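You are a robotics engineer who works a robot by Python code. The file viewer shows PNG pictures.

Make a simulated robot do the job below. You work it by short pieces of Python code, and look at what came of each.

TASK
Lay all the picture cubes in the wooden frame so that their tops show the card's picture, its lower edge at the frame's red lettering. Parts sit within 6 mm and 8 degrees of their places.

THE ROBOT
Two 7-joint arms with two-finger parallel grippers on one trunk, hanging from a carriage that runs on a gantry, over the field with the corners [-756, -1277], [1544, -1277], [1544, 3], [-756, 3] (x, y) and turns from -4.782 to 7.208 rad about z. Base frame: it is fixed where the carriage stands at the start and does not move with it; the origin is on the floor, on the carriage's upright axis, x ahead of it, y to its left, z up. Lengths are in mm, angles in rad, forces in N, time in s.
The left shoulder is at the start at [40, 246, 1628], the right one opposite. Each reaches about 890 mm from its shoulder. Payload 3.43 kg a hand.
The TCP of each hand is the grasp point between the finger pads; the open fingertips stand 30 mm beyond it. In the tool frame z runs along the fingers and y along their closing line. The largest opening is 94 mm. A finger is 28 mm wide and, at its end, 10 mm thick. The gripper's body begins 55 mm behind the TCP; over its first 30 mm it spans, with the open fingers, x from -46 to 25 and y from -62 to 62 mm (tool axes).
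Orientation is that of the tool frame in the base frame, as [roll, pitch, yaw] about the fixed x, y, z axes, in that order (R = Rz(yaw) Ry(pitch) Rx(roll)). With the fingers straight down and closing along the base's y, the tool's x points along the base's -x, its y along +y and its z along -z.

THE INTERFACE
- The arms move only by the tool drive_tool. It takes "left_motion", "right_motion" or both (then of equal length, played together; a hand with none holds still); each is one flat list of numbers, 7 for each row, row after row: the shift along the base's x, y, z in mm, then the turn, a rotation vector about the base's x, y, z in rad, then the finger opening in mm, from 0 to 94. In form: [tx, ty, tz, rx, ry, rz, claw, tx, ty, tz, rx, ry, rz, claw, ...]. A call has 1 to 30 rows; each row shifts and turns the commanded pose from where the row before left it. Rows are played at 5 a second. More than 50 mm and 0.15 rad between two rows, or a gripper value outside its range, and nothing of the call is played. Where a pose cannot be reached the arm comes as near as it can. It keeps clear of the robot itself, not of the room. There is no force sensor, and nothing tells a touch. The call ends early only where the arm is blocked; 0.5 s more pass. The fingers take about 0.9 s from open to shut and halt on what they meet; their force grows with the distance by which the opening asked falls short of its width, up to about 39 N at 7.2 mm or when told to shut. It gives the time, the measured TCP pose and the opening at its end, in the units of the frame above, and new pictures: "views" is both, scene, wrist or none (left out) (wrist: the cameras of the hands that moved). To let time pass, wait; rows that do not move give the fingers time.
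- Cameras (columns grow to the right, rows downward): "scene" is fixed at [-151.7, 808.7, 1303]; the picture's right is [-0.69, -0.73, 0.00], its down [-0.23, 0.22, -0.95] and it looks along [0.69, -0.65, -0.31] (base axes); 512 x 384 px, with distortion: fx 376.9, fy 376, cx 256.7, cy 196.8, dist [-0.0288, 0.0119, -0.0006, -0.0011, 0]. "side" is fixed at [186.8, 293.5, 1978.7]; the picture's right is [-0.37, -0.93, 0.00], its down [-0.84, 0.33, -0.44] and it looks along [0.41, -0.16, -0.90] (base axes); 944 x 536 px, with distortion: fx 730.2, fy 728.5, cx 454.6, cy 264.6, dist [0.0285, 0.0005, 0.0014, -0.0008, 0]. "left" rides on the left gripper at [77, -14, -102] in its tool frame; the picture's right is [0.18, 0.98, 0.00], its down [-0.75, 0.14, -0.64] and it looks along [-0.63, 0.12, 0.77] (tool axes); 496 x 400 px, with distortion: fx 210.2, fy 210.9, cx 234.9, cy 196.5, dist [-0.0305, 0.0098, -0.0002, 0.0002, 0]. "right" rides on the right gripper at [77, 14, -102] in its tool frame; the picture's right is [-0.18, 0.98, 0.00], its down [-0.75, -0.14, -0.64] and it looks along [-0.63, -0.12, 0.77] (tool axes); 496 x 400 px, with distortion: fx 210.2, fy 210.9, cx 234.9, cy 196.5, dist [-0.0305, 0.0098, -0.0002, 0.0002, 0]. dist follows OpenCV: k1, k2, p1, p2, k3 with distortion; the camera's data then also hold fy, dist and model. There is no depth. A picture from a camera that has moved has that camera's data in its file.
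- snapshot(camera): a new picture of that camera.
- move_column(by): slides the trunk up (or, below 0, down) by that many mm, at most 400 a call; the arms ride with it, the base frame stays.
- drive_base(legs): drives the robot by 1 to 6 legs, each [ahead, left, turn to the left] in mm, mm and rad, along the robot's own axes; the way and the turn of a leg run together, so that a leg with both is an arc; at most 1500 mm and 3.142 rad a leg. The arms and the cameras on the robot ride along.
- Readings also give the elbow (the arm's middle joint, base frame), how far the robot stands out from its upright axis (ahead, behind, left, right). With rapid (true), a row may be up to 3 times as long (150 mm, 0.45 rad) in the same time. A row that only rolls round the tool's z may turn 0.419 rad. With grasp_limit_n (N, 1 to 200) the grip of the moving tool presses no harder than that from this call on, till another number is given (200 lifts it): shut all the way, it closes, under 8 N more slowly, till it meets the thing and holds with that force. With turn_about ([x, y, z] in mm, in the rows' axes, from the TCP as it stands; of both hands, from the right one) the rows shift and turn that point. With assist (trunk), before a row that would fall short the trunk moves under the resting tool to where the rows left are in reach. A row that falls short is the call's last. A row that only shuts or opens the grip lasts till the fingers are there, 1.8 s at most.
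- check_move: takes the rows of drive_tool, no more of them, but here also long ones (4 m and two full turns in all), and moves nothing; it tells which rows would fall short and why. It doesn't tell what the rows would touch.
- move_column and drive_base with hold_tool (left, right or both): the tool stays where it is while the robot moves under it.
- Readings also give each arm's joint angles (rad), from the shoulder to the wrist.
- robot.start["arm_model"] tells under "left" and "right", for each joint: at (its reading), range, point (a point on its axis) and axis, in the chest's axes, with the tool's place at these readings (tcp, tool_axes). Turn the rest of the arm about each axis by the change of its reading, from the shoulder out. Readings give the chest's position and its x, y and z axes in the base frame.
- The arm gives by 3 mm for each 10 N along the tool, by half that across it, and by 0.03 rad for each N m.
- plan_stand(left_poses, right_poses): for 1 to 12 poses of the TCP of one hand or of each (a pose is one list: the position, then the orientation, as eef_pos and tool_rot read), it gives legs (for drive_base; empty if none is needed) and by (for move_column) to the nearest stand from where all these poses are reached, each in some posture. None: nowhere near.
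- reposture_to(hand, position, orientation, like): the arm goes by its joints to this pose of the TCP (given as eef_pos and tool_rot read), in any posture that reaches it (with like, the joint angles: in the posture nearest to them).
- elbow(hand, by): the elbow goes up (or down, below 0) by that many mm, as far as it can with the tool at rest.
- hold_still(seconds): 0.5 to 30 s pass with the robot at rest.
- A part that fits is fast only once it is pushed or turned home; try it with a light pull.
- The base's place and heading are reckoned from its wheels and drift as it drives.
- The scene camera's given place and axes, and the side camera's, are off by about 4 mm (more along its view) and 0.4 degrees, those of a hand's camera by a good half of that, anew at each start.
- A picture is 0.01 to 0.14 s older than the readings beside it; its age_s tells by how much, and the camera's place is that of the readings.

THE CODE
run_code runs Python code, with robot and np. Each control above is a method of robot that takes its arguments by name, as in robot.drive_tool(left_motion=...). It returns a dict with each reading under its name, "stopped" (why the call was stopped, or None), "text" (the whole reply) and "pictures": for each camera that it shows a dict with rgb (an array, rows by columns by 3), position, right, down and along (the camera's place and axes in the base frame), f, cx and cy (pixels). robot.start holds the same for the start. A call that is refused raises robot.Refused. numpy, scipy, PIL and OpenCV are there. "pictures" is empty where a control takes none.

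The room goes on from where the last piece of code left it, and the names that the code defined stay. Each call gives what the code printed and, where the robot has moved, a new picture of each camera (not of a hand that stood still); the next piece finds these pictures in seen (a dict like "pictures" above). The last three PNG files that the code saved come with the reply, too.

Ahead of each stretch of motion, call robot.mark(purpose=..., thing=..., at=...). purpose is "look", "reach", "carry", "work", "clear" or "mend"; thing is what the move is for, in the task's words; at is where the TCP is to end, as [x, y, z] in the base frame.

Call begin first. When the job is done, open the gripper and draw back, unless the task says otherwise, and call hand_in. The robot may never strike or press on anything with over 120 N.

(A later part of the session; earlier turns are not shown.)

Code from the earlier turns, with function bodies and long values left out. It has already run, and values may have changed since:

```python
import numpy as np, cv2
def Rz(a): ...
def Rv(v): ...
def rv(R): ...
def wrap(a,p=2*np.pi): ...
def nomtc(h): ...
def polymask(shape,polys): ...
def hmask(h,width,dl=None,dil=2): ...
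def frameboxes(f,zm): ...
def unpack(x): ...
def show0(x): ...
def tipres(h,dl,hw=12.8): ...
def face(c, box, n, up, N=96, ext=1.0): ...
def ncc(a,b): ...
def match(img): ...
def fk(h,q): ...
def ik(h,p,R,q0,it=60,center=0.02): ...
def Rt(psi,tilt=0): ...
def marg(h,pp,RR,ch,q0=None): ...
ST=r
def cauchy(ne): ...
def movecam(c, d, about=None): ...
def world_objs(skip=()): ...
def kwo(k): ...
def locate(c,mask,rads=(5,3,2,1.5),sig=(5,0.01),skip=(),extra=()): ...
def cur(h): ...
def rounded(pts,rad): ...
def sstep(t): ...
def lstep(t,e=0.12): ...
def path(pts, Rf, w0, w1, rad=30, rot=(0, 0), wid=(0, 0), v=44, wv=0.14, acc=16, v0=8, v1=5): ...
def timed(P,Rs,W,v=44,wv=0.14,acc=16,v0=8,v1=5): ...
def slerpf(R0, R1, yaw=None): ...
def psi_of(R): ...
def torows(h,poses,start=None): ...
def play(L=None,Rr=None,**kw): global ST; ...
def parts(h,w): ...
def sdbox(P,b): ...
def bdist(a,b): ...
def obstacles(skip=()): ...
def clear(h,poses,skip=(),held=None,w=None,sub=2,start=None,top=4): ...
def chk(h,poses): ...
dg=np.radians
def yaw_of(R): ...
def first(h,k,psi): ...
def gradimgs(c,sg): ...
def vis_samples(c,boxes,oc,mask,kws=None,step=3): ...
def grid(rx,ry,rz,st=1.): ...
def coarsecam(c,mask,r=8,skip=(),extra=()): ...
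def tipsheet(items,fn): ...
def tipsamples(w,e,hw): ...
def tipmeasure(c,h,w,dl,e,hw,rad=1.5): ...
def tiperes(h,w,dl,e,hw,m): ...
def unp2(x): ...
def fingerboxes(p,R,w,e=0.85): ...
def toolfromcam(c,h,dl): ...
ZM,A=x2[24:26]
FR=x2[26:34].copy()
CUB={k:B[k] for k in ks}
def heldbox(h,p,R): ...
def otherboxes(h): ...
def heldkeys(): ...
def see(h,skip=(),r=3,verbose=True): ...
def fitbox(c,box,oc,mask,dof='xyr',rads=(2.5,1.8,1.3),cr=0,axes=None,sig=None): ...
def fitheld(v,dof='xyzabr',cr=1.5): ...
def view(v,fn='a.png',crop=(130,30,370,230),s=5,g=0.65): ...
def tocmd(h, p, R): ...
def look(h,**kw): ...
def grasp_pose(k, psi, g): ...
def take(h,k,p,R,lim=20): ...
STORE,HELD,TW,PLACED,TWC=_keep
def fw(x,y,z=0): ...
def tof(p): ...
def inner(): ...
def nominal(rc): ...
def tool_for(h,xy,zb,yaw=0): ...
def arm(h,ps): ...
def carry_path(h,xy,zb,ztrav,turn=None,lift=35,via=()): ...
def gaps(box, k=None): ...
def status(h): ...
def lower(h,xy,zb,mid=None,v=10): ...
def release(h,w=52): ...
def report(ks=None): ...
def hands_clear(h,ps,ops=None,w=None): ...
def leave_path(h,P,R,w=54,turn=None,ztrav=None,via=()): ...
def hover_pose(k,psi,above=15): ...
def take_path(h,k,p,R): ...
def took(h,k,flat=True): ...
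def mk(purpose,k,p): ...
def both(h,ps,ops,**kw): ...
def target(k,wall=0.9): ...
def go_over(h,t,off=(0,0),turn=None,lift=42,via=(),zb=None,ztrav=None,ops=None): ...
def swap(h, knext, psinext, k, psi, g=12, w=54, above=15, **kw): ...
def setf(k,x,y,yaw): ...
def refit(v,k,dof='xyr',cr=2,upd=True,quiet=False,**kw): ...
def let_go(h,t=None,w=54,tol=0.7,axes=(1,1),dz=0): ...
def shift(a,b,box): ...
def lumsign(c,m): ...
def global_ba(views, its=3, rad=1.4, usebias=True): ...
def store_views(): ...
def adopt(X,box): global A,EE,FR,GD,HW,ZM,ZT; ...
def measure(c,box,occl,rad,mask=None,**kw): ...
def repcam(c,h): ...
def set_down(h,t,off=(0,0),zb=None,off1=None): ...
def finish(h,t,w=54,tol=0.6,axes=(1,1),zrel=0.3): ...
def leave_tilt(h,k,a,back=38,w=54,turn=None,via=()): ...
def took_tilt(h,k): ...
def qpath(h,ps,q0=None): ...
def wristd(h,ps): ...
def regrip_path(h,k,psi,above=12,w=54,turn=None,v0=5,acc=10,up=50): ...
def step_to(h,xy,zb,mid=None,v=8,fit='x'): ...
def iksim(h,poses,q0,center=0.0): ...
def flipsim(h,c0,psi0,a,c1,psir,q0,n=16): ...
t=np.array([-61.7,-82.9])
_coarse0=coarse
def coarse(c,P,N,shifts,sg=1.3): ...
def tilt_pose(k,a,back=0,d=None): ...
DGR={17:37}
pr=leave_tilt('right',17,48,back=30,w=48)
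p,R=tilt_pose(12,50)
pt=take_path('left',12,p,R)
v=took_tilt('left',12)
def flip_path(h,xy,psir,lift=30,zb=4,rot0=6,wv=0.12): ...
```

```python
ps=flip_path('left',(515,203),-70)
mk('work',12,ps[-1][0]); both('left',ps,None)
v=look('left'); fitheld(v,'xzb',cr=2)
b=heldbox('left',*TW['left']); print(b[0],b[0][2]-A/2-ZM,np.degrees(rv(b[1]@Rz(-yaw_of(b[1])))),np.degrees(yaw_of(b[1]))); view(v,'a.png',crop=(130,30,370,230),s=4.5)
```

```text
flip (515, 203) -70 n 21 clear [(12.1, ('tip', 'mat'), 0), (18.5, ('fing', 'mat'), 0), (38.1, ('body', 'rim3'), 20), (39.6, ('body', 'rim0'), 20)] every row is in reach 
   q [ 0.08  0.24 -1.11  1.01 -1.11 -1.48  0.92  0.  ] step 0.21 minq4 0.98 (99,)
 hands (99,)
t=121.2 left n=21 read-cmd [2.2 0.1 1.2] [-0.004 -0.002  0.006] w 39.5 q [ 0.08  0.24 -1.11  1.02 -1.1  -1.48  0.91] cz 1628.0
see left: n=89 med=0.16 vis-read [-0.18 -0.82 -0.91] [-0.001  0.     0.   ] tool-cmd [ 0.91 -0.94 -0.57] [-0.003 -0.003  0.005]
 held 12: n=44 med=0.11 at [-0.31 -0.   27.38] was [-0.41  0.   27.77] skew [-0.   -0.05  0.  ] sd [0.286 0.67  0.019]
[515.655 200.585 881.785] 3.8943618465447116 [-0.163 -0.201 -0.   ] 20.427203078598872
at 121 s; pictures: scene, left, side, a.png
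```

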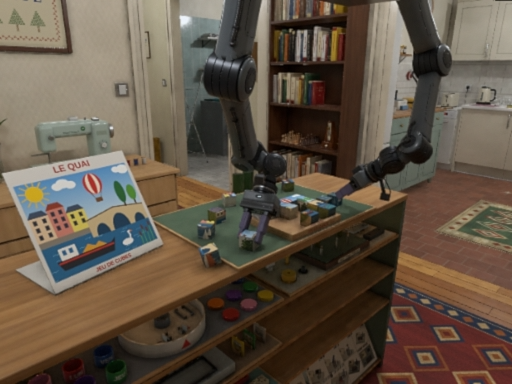

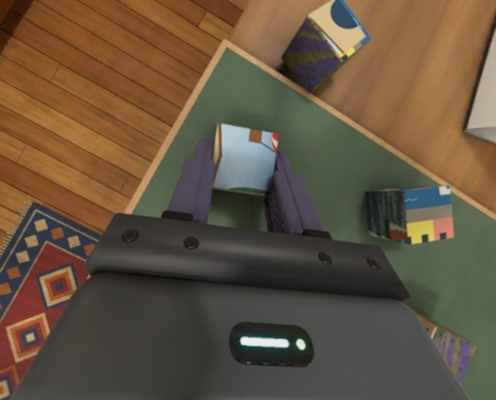

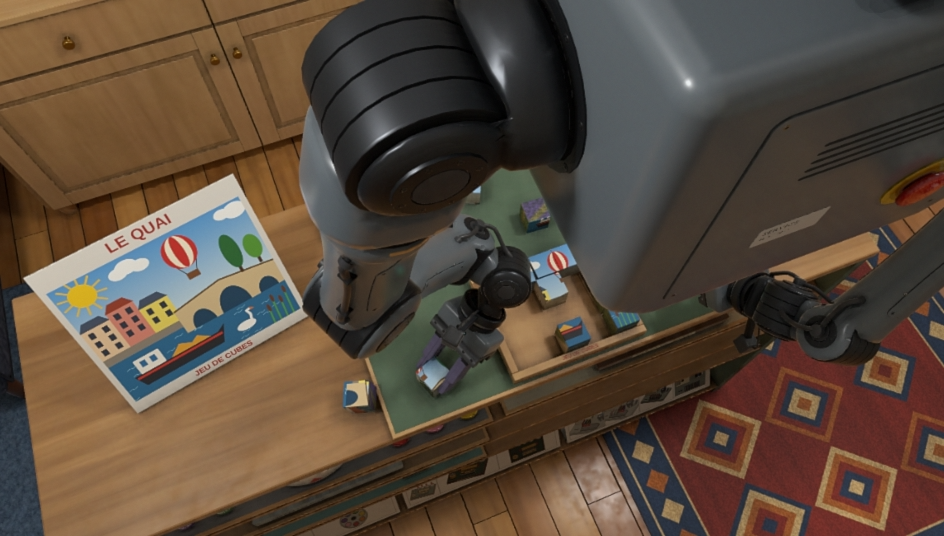

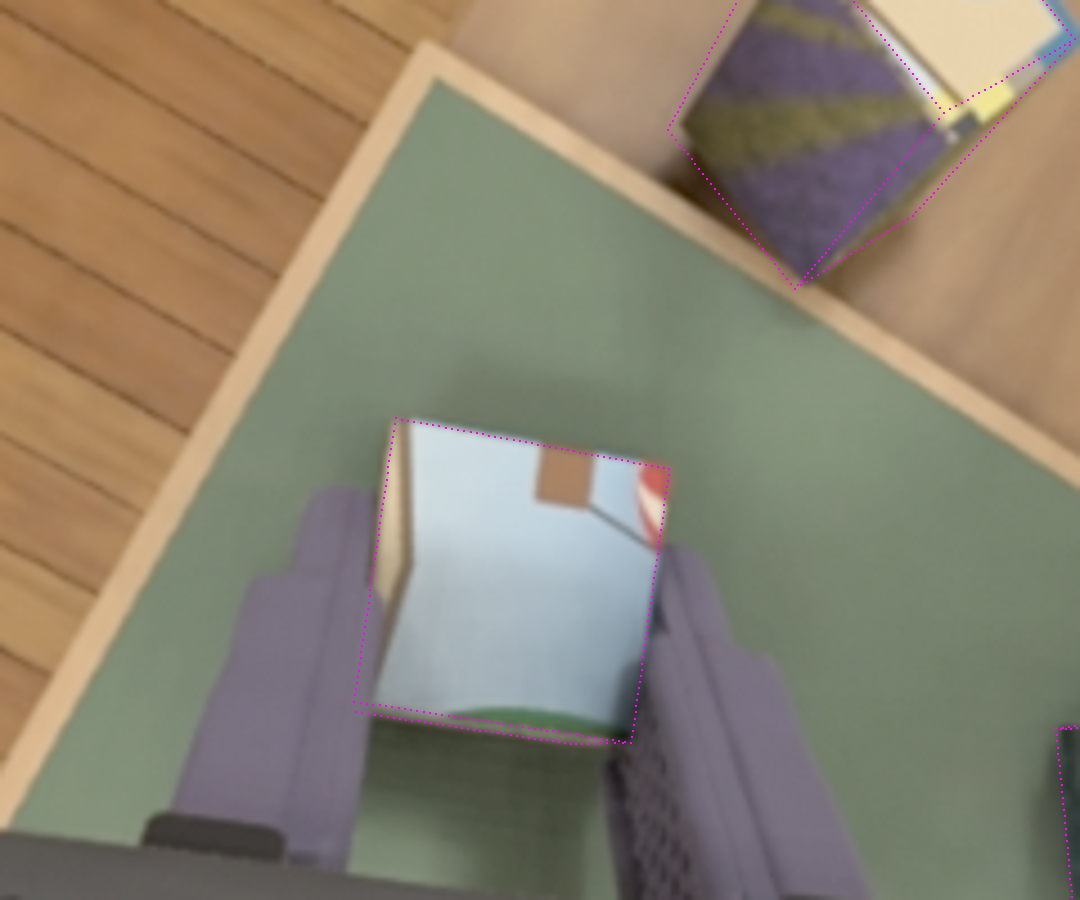

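```python
def put_on_mat(h,w=54):
    k=HELD[h][0]; b=heldbox(h,*TW[h]); p,R,w0=cur(h); dz=ZM+A/2+0.3-b[0][2]; p=p+[0,0,dz]
    mk('work',k,p); play(**arm(h,[(p-[0,0,dz*0.3],R,w0),(p,R,w0),(p,R,w)]))
    HELD[h]=None; CUB[k]=(np.r_[b[0][:2],ZM+A/2],Rz(yaw_of(b[1])),b[2])
    v=look(h,skip=[k]); refit(v,k,cr=2); print(match(face(v['c'],CUB[k],(0,0,1),(1,0,0)))[:2]); return v
def pivot_path(h,k,g):
    pw,Rw=TW[h]; c=CUB[k][0]; P,R=grasp_pose(k,psi_of(Rw),g); h0=Rw.T@(c-pw); h1=R.T@(c-P); f=slerpf(Rw,R)
    cm=[]
    for t_ in np.linspace(0,1,101):
        Q=f(t_); cm.append(tocmd(h,c-Q@(h0+(h1-h0)*sstep(t_*1.3)),Q))
    ps=timed(np.array([x[0] for x in cm]),[x[1] for x in cm],np.ones(101)*cur(h)[2],v=44,wv=0.13,acc=14,v0=10,v1=5)
    print(' pivot n',len(ps),clear(h,ps,skip=heldkeys(),top=3),chk(h,ps)['text']); return ps
v=put_on_mat('left')
ps=pivot_path('left',12,7.5); mk('reach',12,ps[-1][0]); play(ps)
v=look('left'); refit(v,12); P,R=grasp_pose(12,psi_of(TW['left'][1]),7.5); print('to go',R.T@(P-TW['left'][0]),np.degrees(rv(R@TW['left'][1].T))); view(v,'a.png',crop=(130,30,370,230),s=4)
```

```text
t=122.2 left n=3 read-cmd [ 1.3 -0.8 -0.6] [-0.004 -0.002 -0.005] w 54.5 q [ 0.1   0.24 -1.14  1.   -1.08 -1.46  0.9 ] cz 1628.0
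see left: n=96 med=0.14 vis-read [-0.06  0.47 -0.03] [-0. -0.  0.] tool-cmd [ 0.75 -0.85 -0.85] [-0.005 -0.002 -0.003]
 cube 12: n=78 med=0.12 moved [0.25 0.11 0.  ] [ 0.    0.   -0.13] sd [0.08 0.09 0.01] 
[(np.float32(0.7788646), (1, 3), 0), (np.float32(0.4951387), (0, 1), 2)]
 pivot n 9 [(6.5, ('tip', 12), 0), (6.5, ('fing', 12), 1), (10.1, ('tip', 'mat'), 0)] every row is in reach
t=124.5 left n=9 read-cmd [ 1.1  0.1 -0.7] [-0.002 -0.001 -0.001] w 54.5 q [ 0.26  0.8  -1.7   1.64 -0.24 -0.8   0.63] cz 1627.6
see left: n=188 med=0.23 vis-read [ 0.63  0.42 -1.59] [0.    0.001 0.   ] tool-cmd [ 1.08 -0.66 -0.48] [-0.004  0.    -0.002]
 cube 12: n=134 med=0.19 moved [-0.06 -0.07  0.  ] [ 0.    0.   -0.37] sd [0.1  0.12 0.01] 
to go [-0.116 -0.451  0.366] [-0.035 -0.236 -0.387]
at 124 s; pictures: scene, left, side, a.png
```

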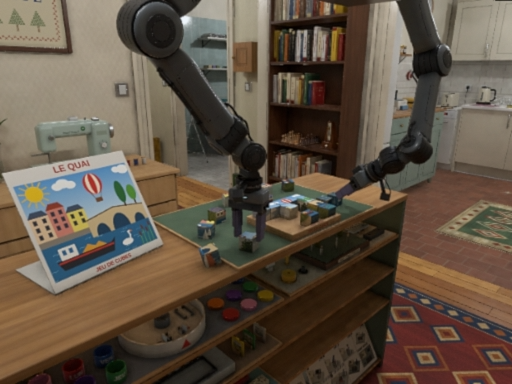

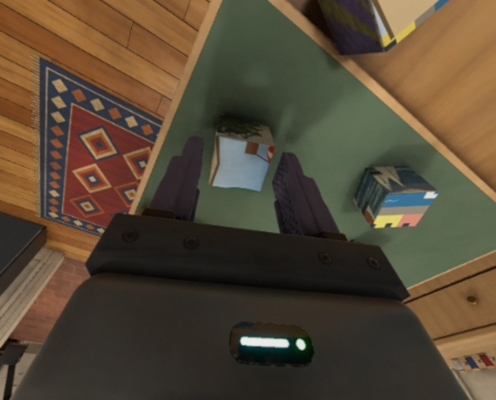

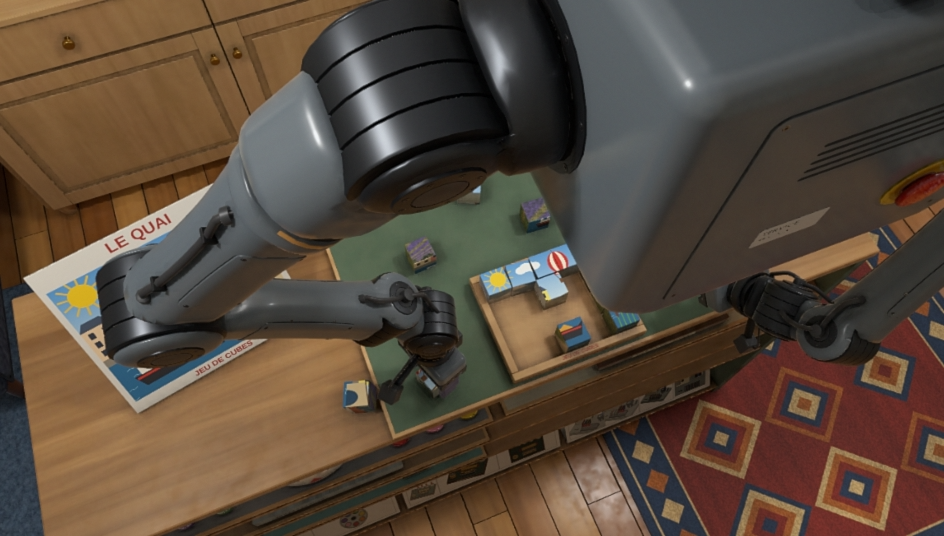

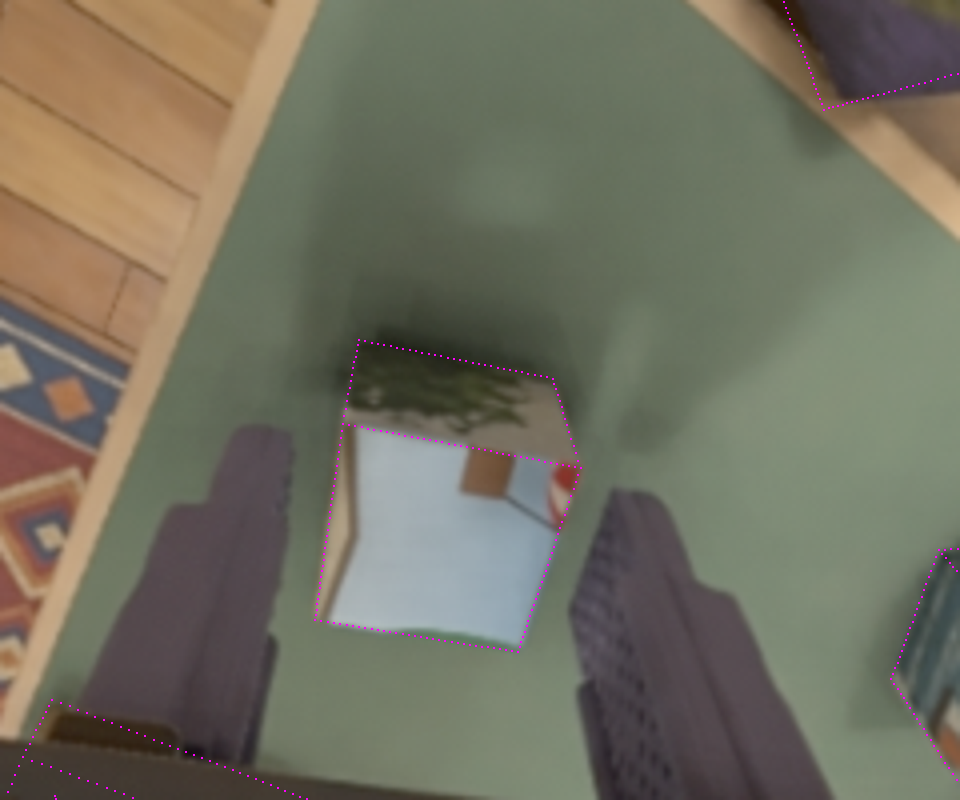

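```python
p,R,w=cur('left'); play([(p,R,0.)],grasp_limit_n=20); assert 37.5<ST['left_width']<41
took('left',12)
top=FR[7]+A; t=np.array([21.6,-40.8]); te=np.array([18.0,-40.0])
v=go_over('left',t,te-t,zb=top+9,ztrav=top+20,lift=25)
for k in(18,2,15,20): refit(v,k,cr=0,quiet=True)
v=step_to('left',te,top+2.0,mid=[(te,top+5.5)]); view(v,'a.png',crop=(130,30,370,230),s=4.5)
```

```text
t=125.8 left n=1 read-cmd [ 0.4 -0.1 -0.3] [-0.004  0.    -0.001] w 39.2 q [ 0.26  0.8  -1.7   1.64 -0.24 -0.8   0.63] cz 1627.6
see left: n=111 med=0.22 vis-read [-0.57  0.21 -0.21] [0.    0.001 0.   ] tool-cmd [-0.26  0.02 -0.37] [-0.003 -0.001 -0.003]
 cube was at [-1.32  0.66 42.69] skew [-0.12 -0.15  0.3 ]
 held 12: n=88 med=0.27 at [-1.02 -0.   42.69] was [-1.32  0.   42.69] skew [-0.   -0.15 -0.  ] sd [0.133]
 carry n 11 turn -20 clear [(9.7, ('held', 18), 10), (9.7, ('held', 2), 10), (9.9, ('held', 15), 10), (10.3, ('held', 1), 10)] every row is in reach
 hands (87, 'body', 'body', 10)
t=128.5 left n=11 read-cmd [ 1.8 -0.5 -0.9] [-0.002  0.002  0.003] w 39.2 q [ 0.32  0.15 -1.46  1.4  -0.89 -1.13  0.74] cz 1627.8
see left: n=703 med=0.20 vis-read [-0.46  0.95 -0.69] [-0.001 -0.001 -0.001] tool-cmd [ 1.14 -0.21 -0.72] [-0.004  0.001  0.003]
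 held 12: n=108 med=0.24 at [-0.92 -0.   42.69] was [-1.02 -0.   42.69] skew [-0.   -0.15 -0.  ] sd [0.096]
 held in frame [ 19.36 -40.14] bottom-floor 48.08 tips-tops 40.99 rot [-0.01  0.06  0.33] gaps far/near/left/right [ 3.  82.3  2.5  2.3]
 cube 18: n=113 med=0.10 moved [-0.1  -0.14  0.  ] [ 0.    0.   -0.59] sd [0.08 0.08 0.01] 
t=129.2 left n=2 read-cmd [ 1.2 -1.4 -1.1] [-0.003  0.002 -0.001] w 39.2 q [ 0.33  0.15 -1.49  1.37 -0.85 -1.11  0.71] cz 1627.8
see left: n=702 med=0.18 vis-read [-0.78 -0.32  0.34] [-0.002 -0.     0.002] tool-cmd [ 1.06 -1.14 -1.46] [-0.004  0.002 -0.002]
 held 12: n=102 med=0.20 at [-0.9  -0.   42.69] was [-0.92 -0.   42.69] skew [-0.   -0.15 -0.  ] sd [0.101]
 held in frame [ 17.86 -40.92] bottom-floor 40.70 tips-tops 33.60 rot [-0.03  0.08 -0.23] gaps far/near/left/right [ 4.5 80.8  3.3  1.5]
at 129 s; pictures: scene, left, side, a.png
```

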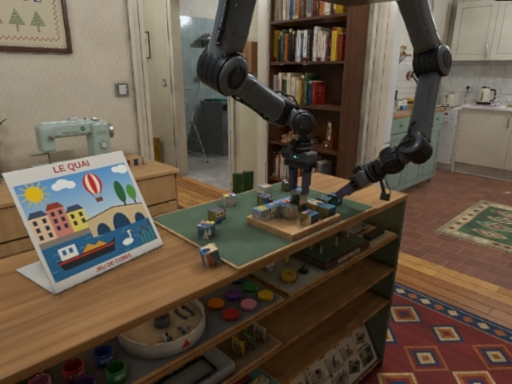

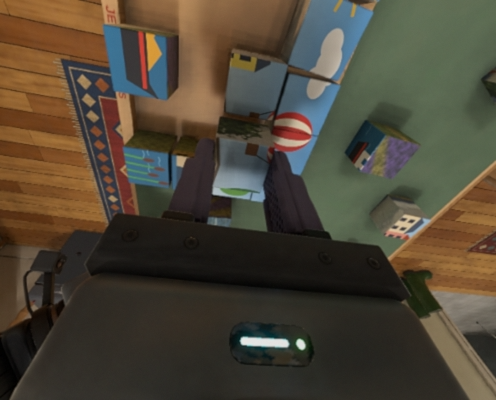

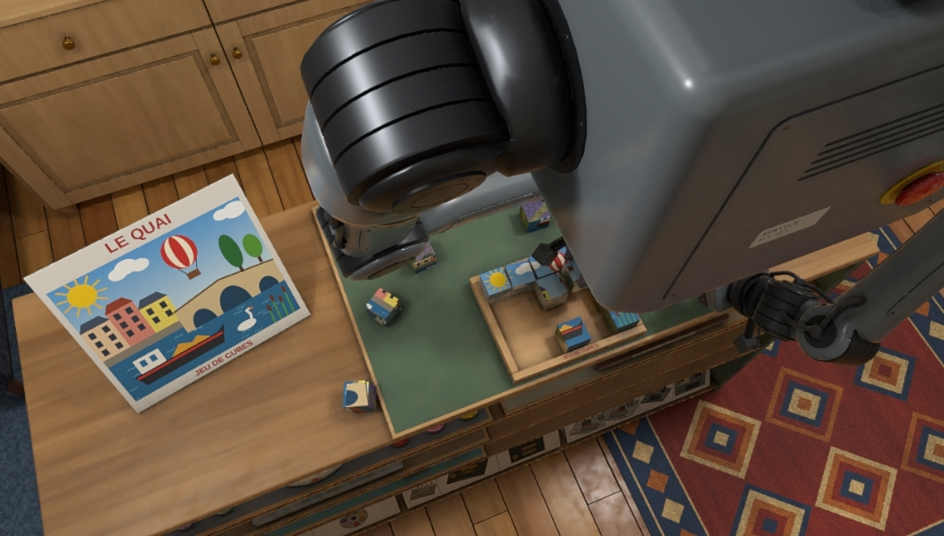

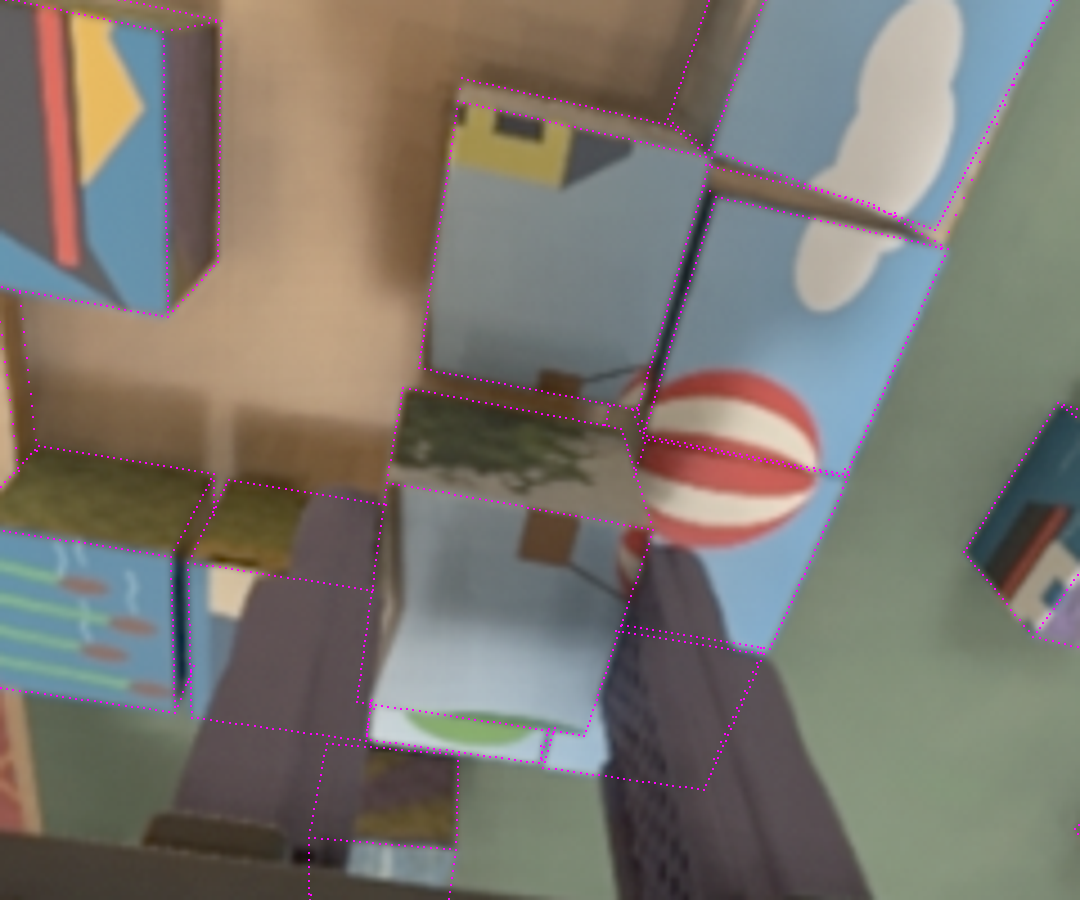

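```python
def zdrop(h,gap=1.3): return FR[7]+(30-(HELD[h][1][2]-A/2))+gap
v=step_to('left',t,zdrop('left',1.5),mid=[(np.array([17.9,-40.3]),top+0.3),(np.array([18.0,-40.3]),top-8),(t,FR[7]+16)],v=10); view(v,'a.png',crop=(150,40,350,230),s=5)
```

```text
t=130.7 left n=6 read-cmd [ 1.5 -0.9 -0.2] [-0.003  0.004 -0.005] w 39.2 q [ 0.35  0.12 -1.56  1.25 -0.73 -1.02  0.64] cz 1627.8
see left: n=773 med=0.18 vis-read [-0.02 -0.29 -0.65] [-0.001 -0.002  0.001] tool-cmd [ 1.08 -0.9  -0.83] [-0.005  0.003 -0.005]
 held 12: n=63 med=0.19 at [-0.67 -0.   42.69] was [-0.9  -0.   42.69] skew [ 0.   -0.15 -0.  ] sd [0.102]
 held in frame [ 21.57 -40.39] bottom-floor 9.15 tips-tops 2.08 rot [-0.08  0.06 -0.19] gaps far/near/left/right [ 0.8 84.6  2.7  2.1]
at 131 s; pictures: scene, left, side, a.png
```

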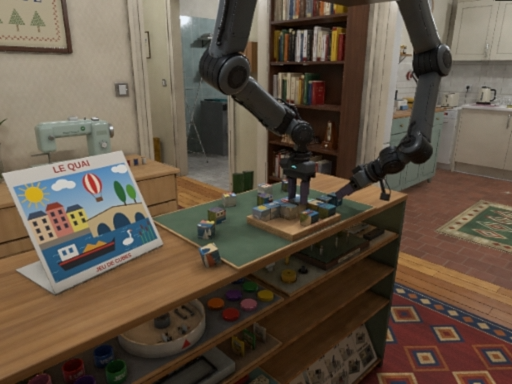

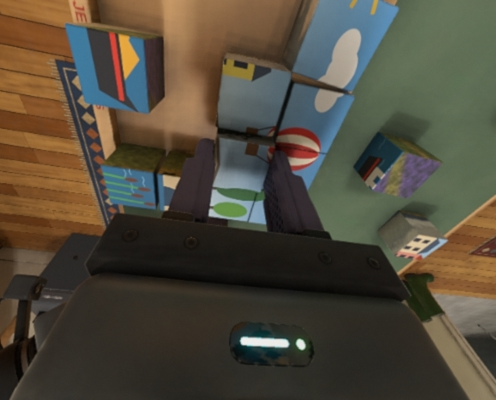

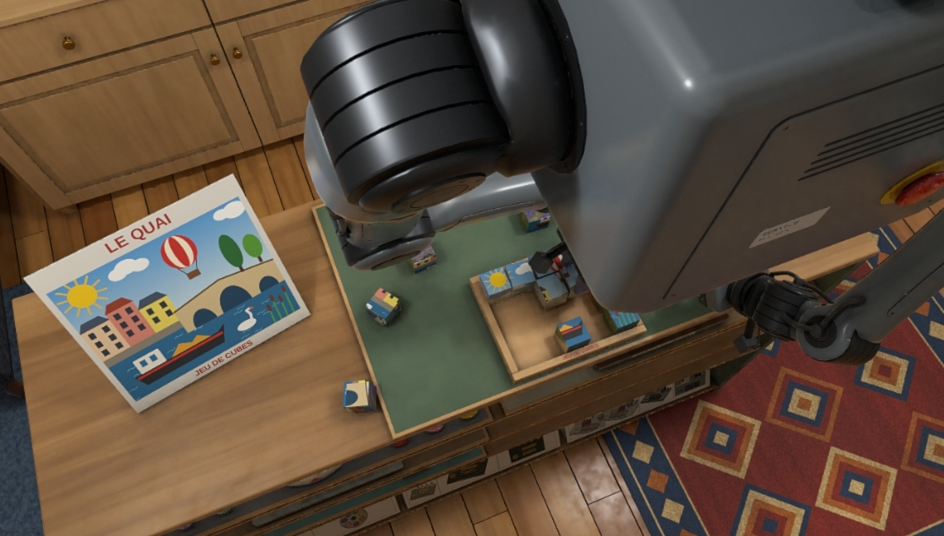

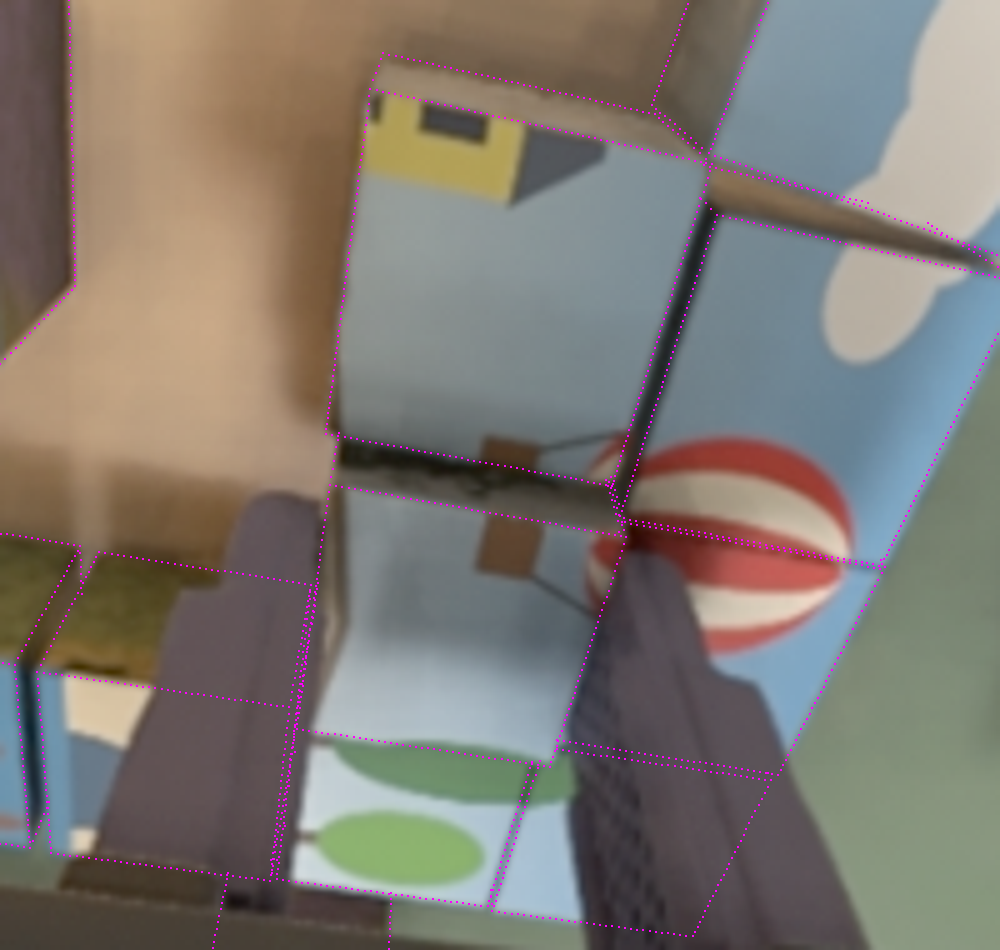

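```python
def drop_in(h,w=52,nb=()):
    k=HELD[h][0]; b=heldbox(h,*TW[h]); p,R,w0=cur(h)
    mk('clear',k,p); play(**arm(h,[(p,R,w)]))
    HELD[h]=None; CUB[k]=(np.r_[b[0][:2],FR[7]+A/2],Rz(yaw_of(b[1])),b[2]); PLACED.append(k)
    v=look(h,skip=[k]); refit(v,k,cr=1.5)
    for j in nb: refit(v,j,cr=0,quiet=True,rads=(1.5,1.2))
    report([k]+list(nb)); return v
v=drop_in('left',nb=(18,2,1,13)); view(v,'a.png',crop=(150,40,350,230),s=5)
```

```text
t=131.5 left n=1 read-cmd [ 1.6 -1.  -0.1] [-0.001  0.005  0.004] w 52.2 q [ 0.35  0.12 -1.56  1.25 -0.73 -1.02  0.65] cz 1627.8
see left: n=826 med=0.20 vis-read [ 0.5   0.   -0.29] [-0.001 -0.002  0.   ] tool-cmd [ 1.14 -0.98 -0.75] [-0.005  0.003  0.004]
 cube 12: n=106 med=0.31 moved [-0.02 -0.18  0.  ] [0.   0.   0.47] sd [0.14 0.11 0.01] 
 cube 18: n=140 med=0.10 moved [ 0.02 -0.03  0.  ] [ 0.    0.   -0.06] sd [0.07 0.05 0.  ] 
 cube 2: n=96 med=0.25 moved [ 0.17 -0.31  0.  ] [ 0.    0.   -0.98] sd [0.18 0.16 0.01] 
 cube 1: n=129 med=0.17 moved [0.5  0.09 0.  ] [0.   0.   0.11] sd [0.09 0.06 0.01] 
 cube 13: n=178 med=0.11 moved [-0.05 -0.23  0.  ] [0.  0.  0.4] sd [0.04 0.1  0.  ] 
  12 (1, 3) [ 21.55 -40.57] off nominal [1.  0.6] yaw 0.28 gaps [ 1.3 84.5  2.8  2. ]
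  18 (1, 2) [20.13  1.87] off nominal [-0.4  1.9] yaw -0.18 gaps [-0.7 42.9 81.7  2.8]
  2 (1, 4) [ 21.31 -82.38] off nominal [ 0.7 -0.1] yaw -0.68 gaps [0.7 0.9 2.  1. ]
  1 (0, 2) [62.43 -2.94] off nominal [ 0.7 -2.9] yaw 0.05 gaps [ 0.6  1.3  2.  -0.5]
  13 (0, 1) [60.53 40.11] off nominal [-1.2 -1. ] yaw -4.93 gaps [ 0.9 -0.7  1.4  2. ]
at 132 s; pictures: scene, left, side, a.png
```

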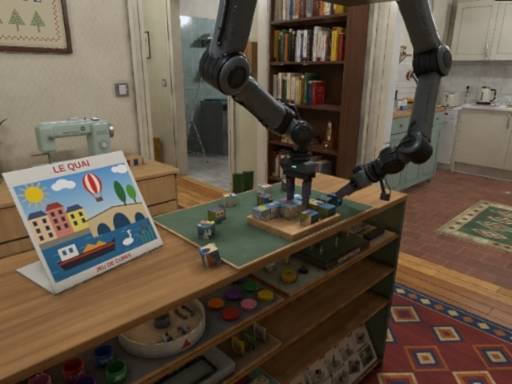

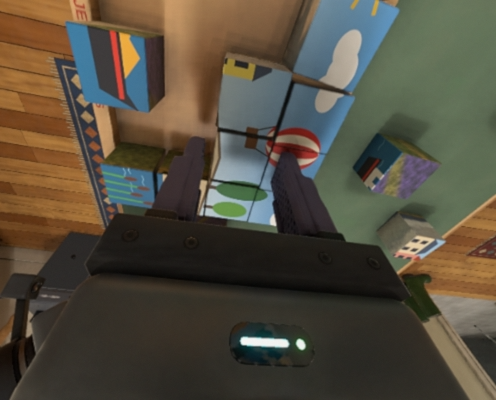

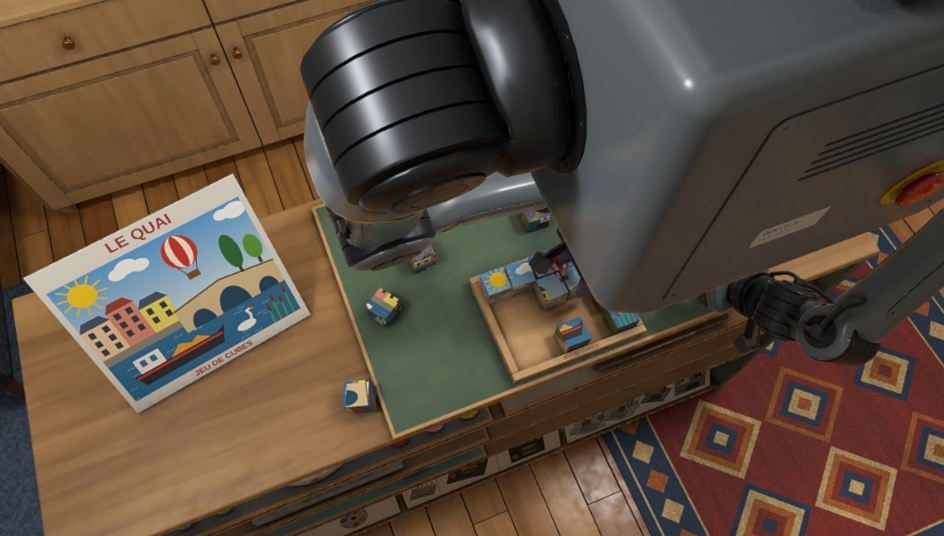

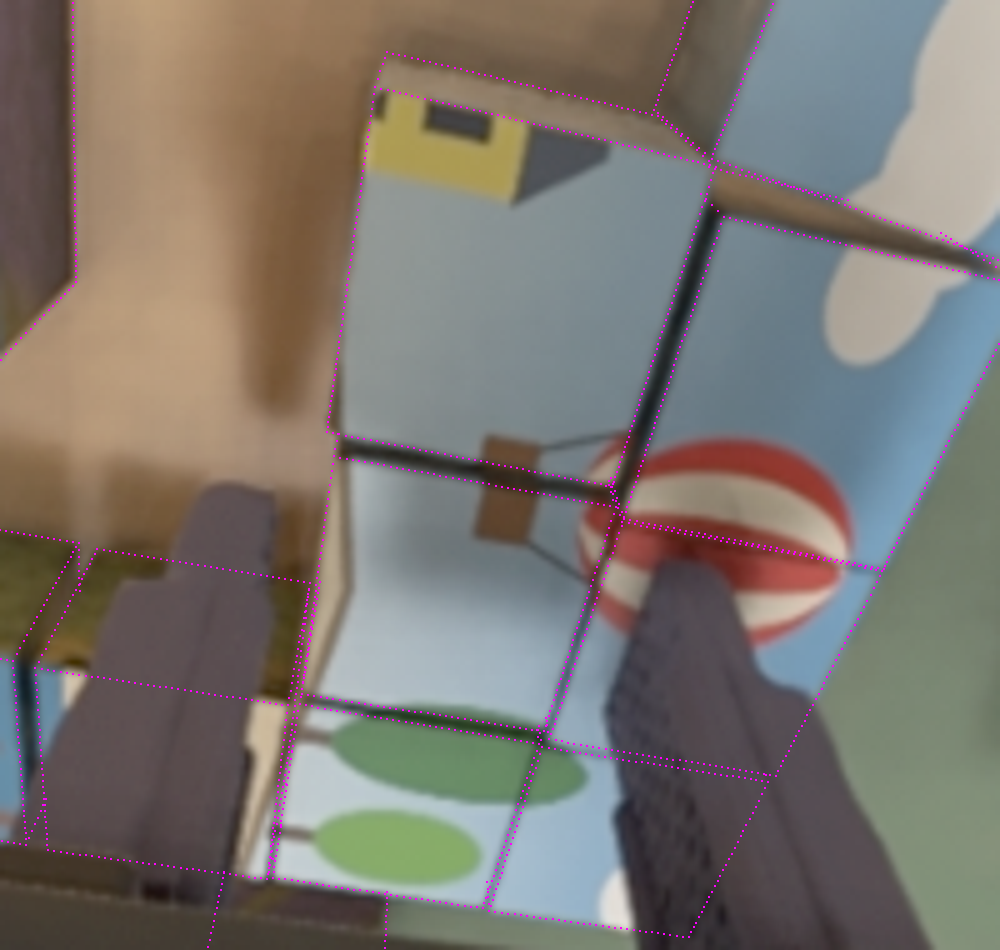

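```python
v=look('right'); refit(v,17); refit(v,16)
pl=leave_path('left',*hover_pose(3,-114))
p,R=tilt_pose(17,48); pt=take_path('right',17,p,R)
mk('reach',17,p); both('right',pt,pl,grasp_limit_n=20); assert 37.5<ST['right_width']<41
v=took_tilt('right',17); fitheld(v,'xz',cr=1); refit(v,16,cr=0); view(v,'a.png',crop=(150,60,350,230),s=5)
for xy,ps_ in[((525,-285),90),((520,-280),110),((520,-270),130),((530,-260),-100)]: flip_path('right',xy,ps_,lift=34)
```

```text
see right: n=668 med=0.32 vis-read [ 0.5  -0.73 -1.73] [0.002 0.001 0.   ] tool-cmd [-1.78 -1.73 -0.21] [0.001 0.001 0.002]
 cube 17: n=144 med=0.25 moved [0.32 0.08 0.  ] [ 0.   -0.    0.45] sd [0.22 0.27 0.02] WEAK
 cube 16: n=137 med=0.23 moved [ 0.28 -0.08  0.  ] [ 0.    0.   -0.56] sd [0.23 0.15 0.01] 
 leave n 9 turn -24 clear [(9.4, ('tip', 20), 0), (9.7, ('tip', 1), 0), (10.4, ('tip', 12), 0), (11.6, ('tip', 18), 0)] every row is in reach
 take clear [(2.5, ('tip', 17), 0), (2.5, ('fing', 16), 2), (2.7, ('fing', 17), 3)]
 hands (86, 'body', 'body', 0)
t=134.5 left n=9 read-cmd [ 1.7 -2.1 -0.3] [0.003 0.001 0.002] w 54.0 q [ 0.7   0.09 -1.49  0.8  -0.87 -0.57  0.06] cz 1627.8
t=134.5 right n=9 read-cmd [-1.7 -2.4  0.4] [0.001 0.    0.002] w 38.8 q [-0.26  0.51 -1.45  1.1   1.04 -0.17  0.98] cz 1627.8
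see right: n=288 med=0.25 vis-read [ 0.21 -1.81  1.62] [-0.001 -0.001 -0.001] tool-cmd [-1.93 -2.23  0.21] [-0.002 -0.001  0.002]
 cube was at [ 0.23  0.56 37.42] squared by [ 0.1   0.   -0.11]
 held 17: n=85 med=0.14 at [ 0.32  0.   36.6 ] was [ 0.23  0.   37.42] skew [0. 0. 0.] sd [0.166 0.335]
 cube 16: n=131 med=0.28 moved [-0.21  0.23  0.  ] [-0.   -0.    0.45] sd [0.2  0.17 0.01] 
 flip (525, -285) 90 n 22 clear [(4.7, ('fing', 16), 0), (7.7, ('tip', 16), 0), (18.3, ('held', 16), 3), (18.8, ('tip', 'mat'), 21)] every row is in reach 
   q [ 0.23  0.26 -1.51  1.03 -1.23 -1.43  1.01  0.  ] step 0.17 minq4 1.03 (99,)
 flip (520, -280) 110 n 24 clear [(4.7, ('fing', 16), 0), (7.7, ('tip', 16), 0), (17.5, ('held', 16), 4), (18.8, ('tip', 'mat'), 23)] every row is in reach 
   q [ 0.26  0.31 -1.78  1.17 -0.95 -1.51  0.71  0.  ] step 0.14 minq4 1.17 (99,)
 flip (520, -270) 130 n 27 clear [(4.7, ('fing', 16), 0), (7.7, ('tip', 16), 0), (16.1, ('held', 16), 6), (18.8, ('tip', 'mat'), 26)] every row is in reach 
   q [ 0.37  0.29 -2.15  1.26 -0.66 -1.54  0.45  0.  ] step 0.13 minq4 1.19 (99,)
 flip (530, -260) -100 n 24 clear [(2.6, ('fing', 16), 2), (5.2, ('tip', 16), 3), (10.7, ('held', 16), 7), (18.8, ('tip', 'mat'), 23)] every row is in reach 
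   q [-0.42  0.17  0.41  1.05 -1.22 -0.42  2.13  0.  ] step 0.22 minq4 1.05 (99,)
at 135 s; pictures: scene, right, left, side, a.png
```

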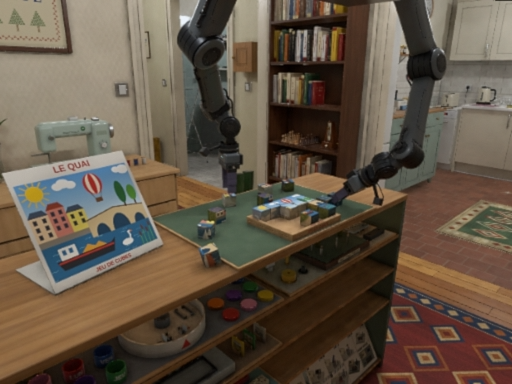

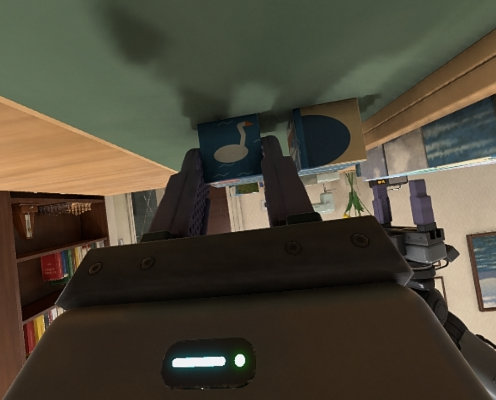

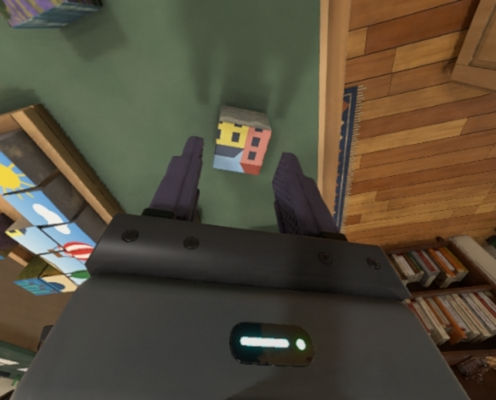

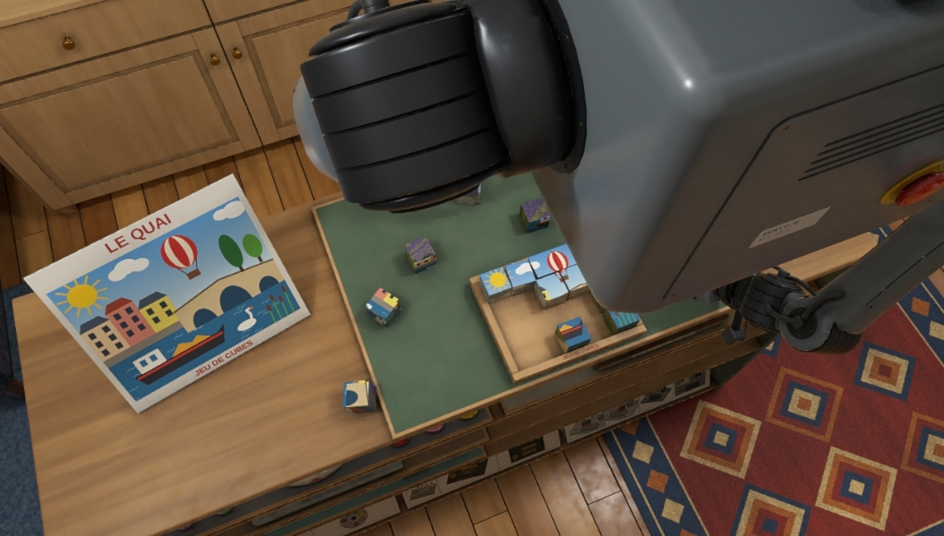

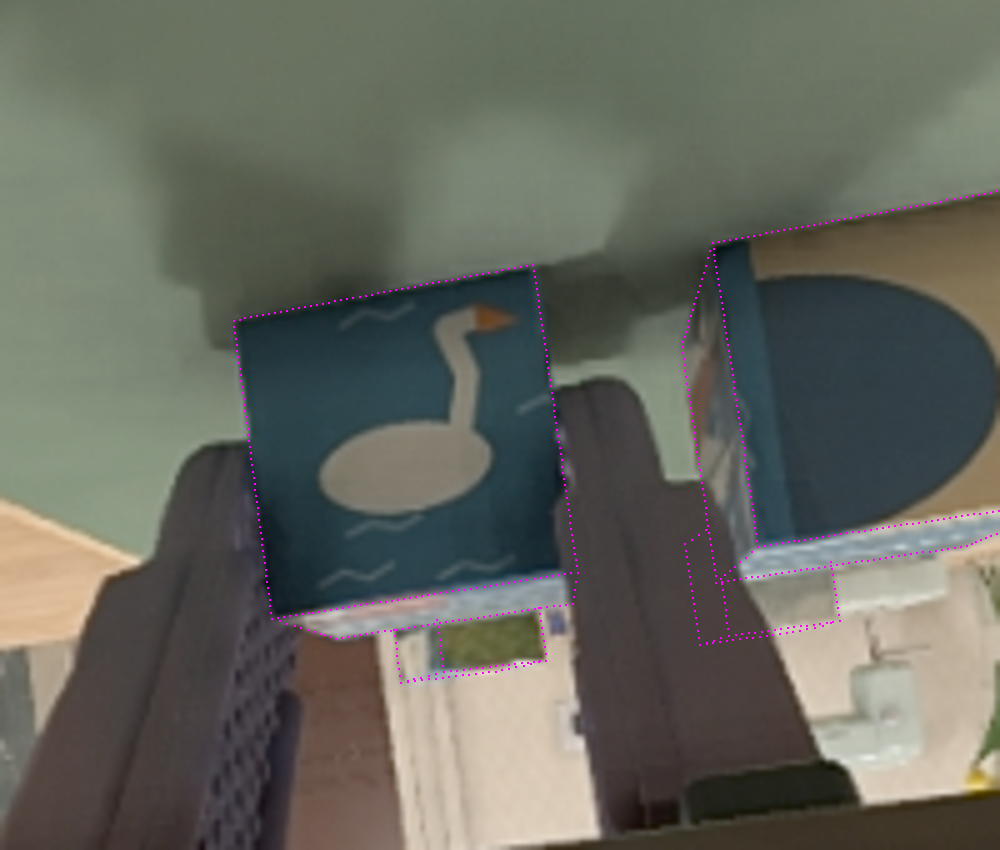

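```python
ps=flip_path('right',(520,-280),110,lift=34)
mk('work',17,ps[-1][0]); both('right',ps,None)
v=look('right'); hp0=HELD['right'][1].copy(); fitheld(v,'xzb',cr=2)
b=heldbox('right',*TW['right']); print(b[0],b[0][2]-A/2-ZM,np.degrees(rv(b[1]@Rz(-yaw_of(b[1])))),np.degrees(yaw_of(b[1]))); view(v,'a.png',crop=(130,30,370,230),s=4)
print(match(face(v['c'],b,(0,0,1),(1,0,0)))[:2])
```

```text
flip (520, -280) 110 n 24 clear [(4.7, ('fing', 16), 0), (7.7, ('tip', 16), 0), (17.5, ('held', 16), 4), (18.8, ('tip', 'mat'), 23)] every row is in reach 
   q [ 0.26  0.31 -1.78  1.17 -0.95 -1.51  0.71  0.  ] step 0.14 minq4 1.17 (99,)
 hands (99,)
t=139.8 right n=24 read-cmd [-3.7 -2.4 -0.9] [0.001 0.002 0.001] w 38.8 q [ 0.26  0.32 -1.79  1.18 -0.92 -1.52  0.69] cz 1627.9
see right: n=73 med=0.21 vis-read [-0.04 -0.93 -0.5 ] [-0.001  0.001 -0.   ] tool-cmd [-2.7  -2.1  -0.65] [0.001 0.004 0.005]
 held 17: n=84 med=0.15 at [-0.32  0.   38.16] was [ 0.32  0.   36.6 ] skew [ 0.   -0.18 -0.  ] sd [0.174 0.585 0.015]
[ 519.458 -280.341  879.396] 1.5044712825557554 [0.227 0.169 0.   ] -69.80526809028252
[(np.float32(0.9409652), (3, 3), 0), (np.float32(0.40734494), (3, 3), 1)]
at 140 s; pictures: scene, right, side, a.png
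```

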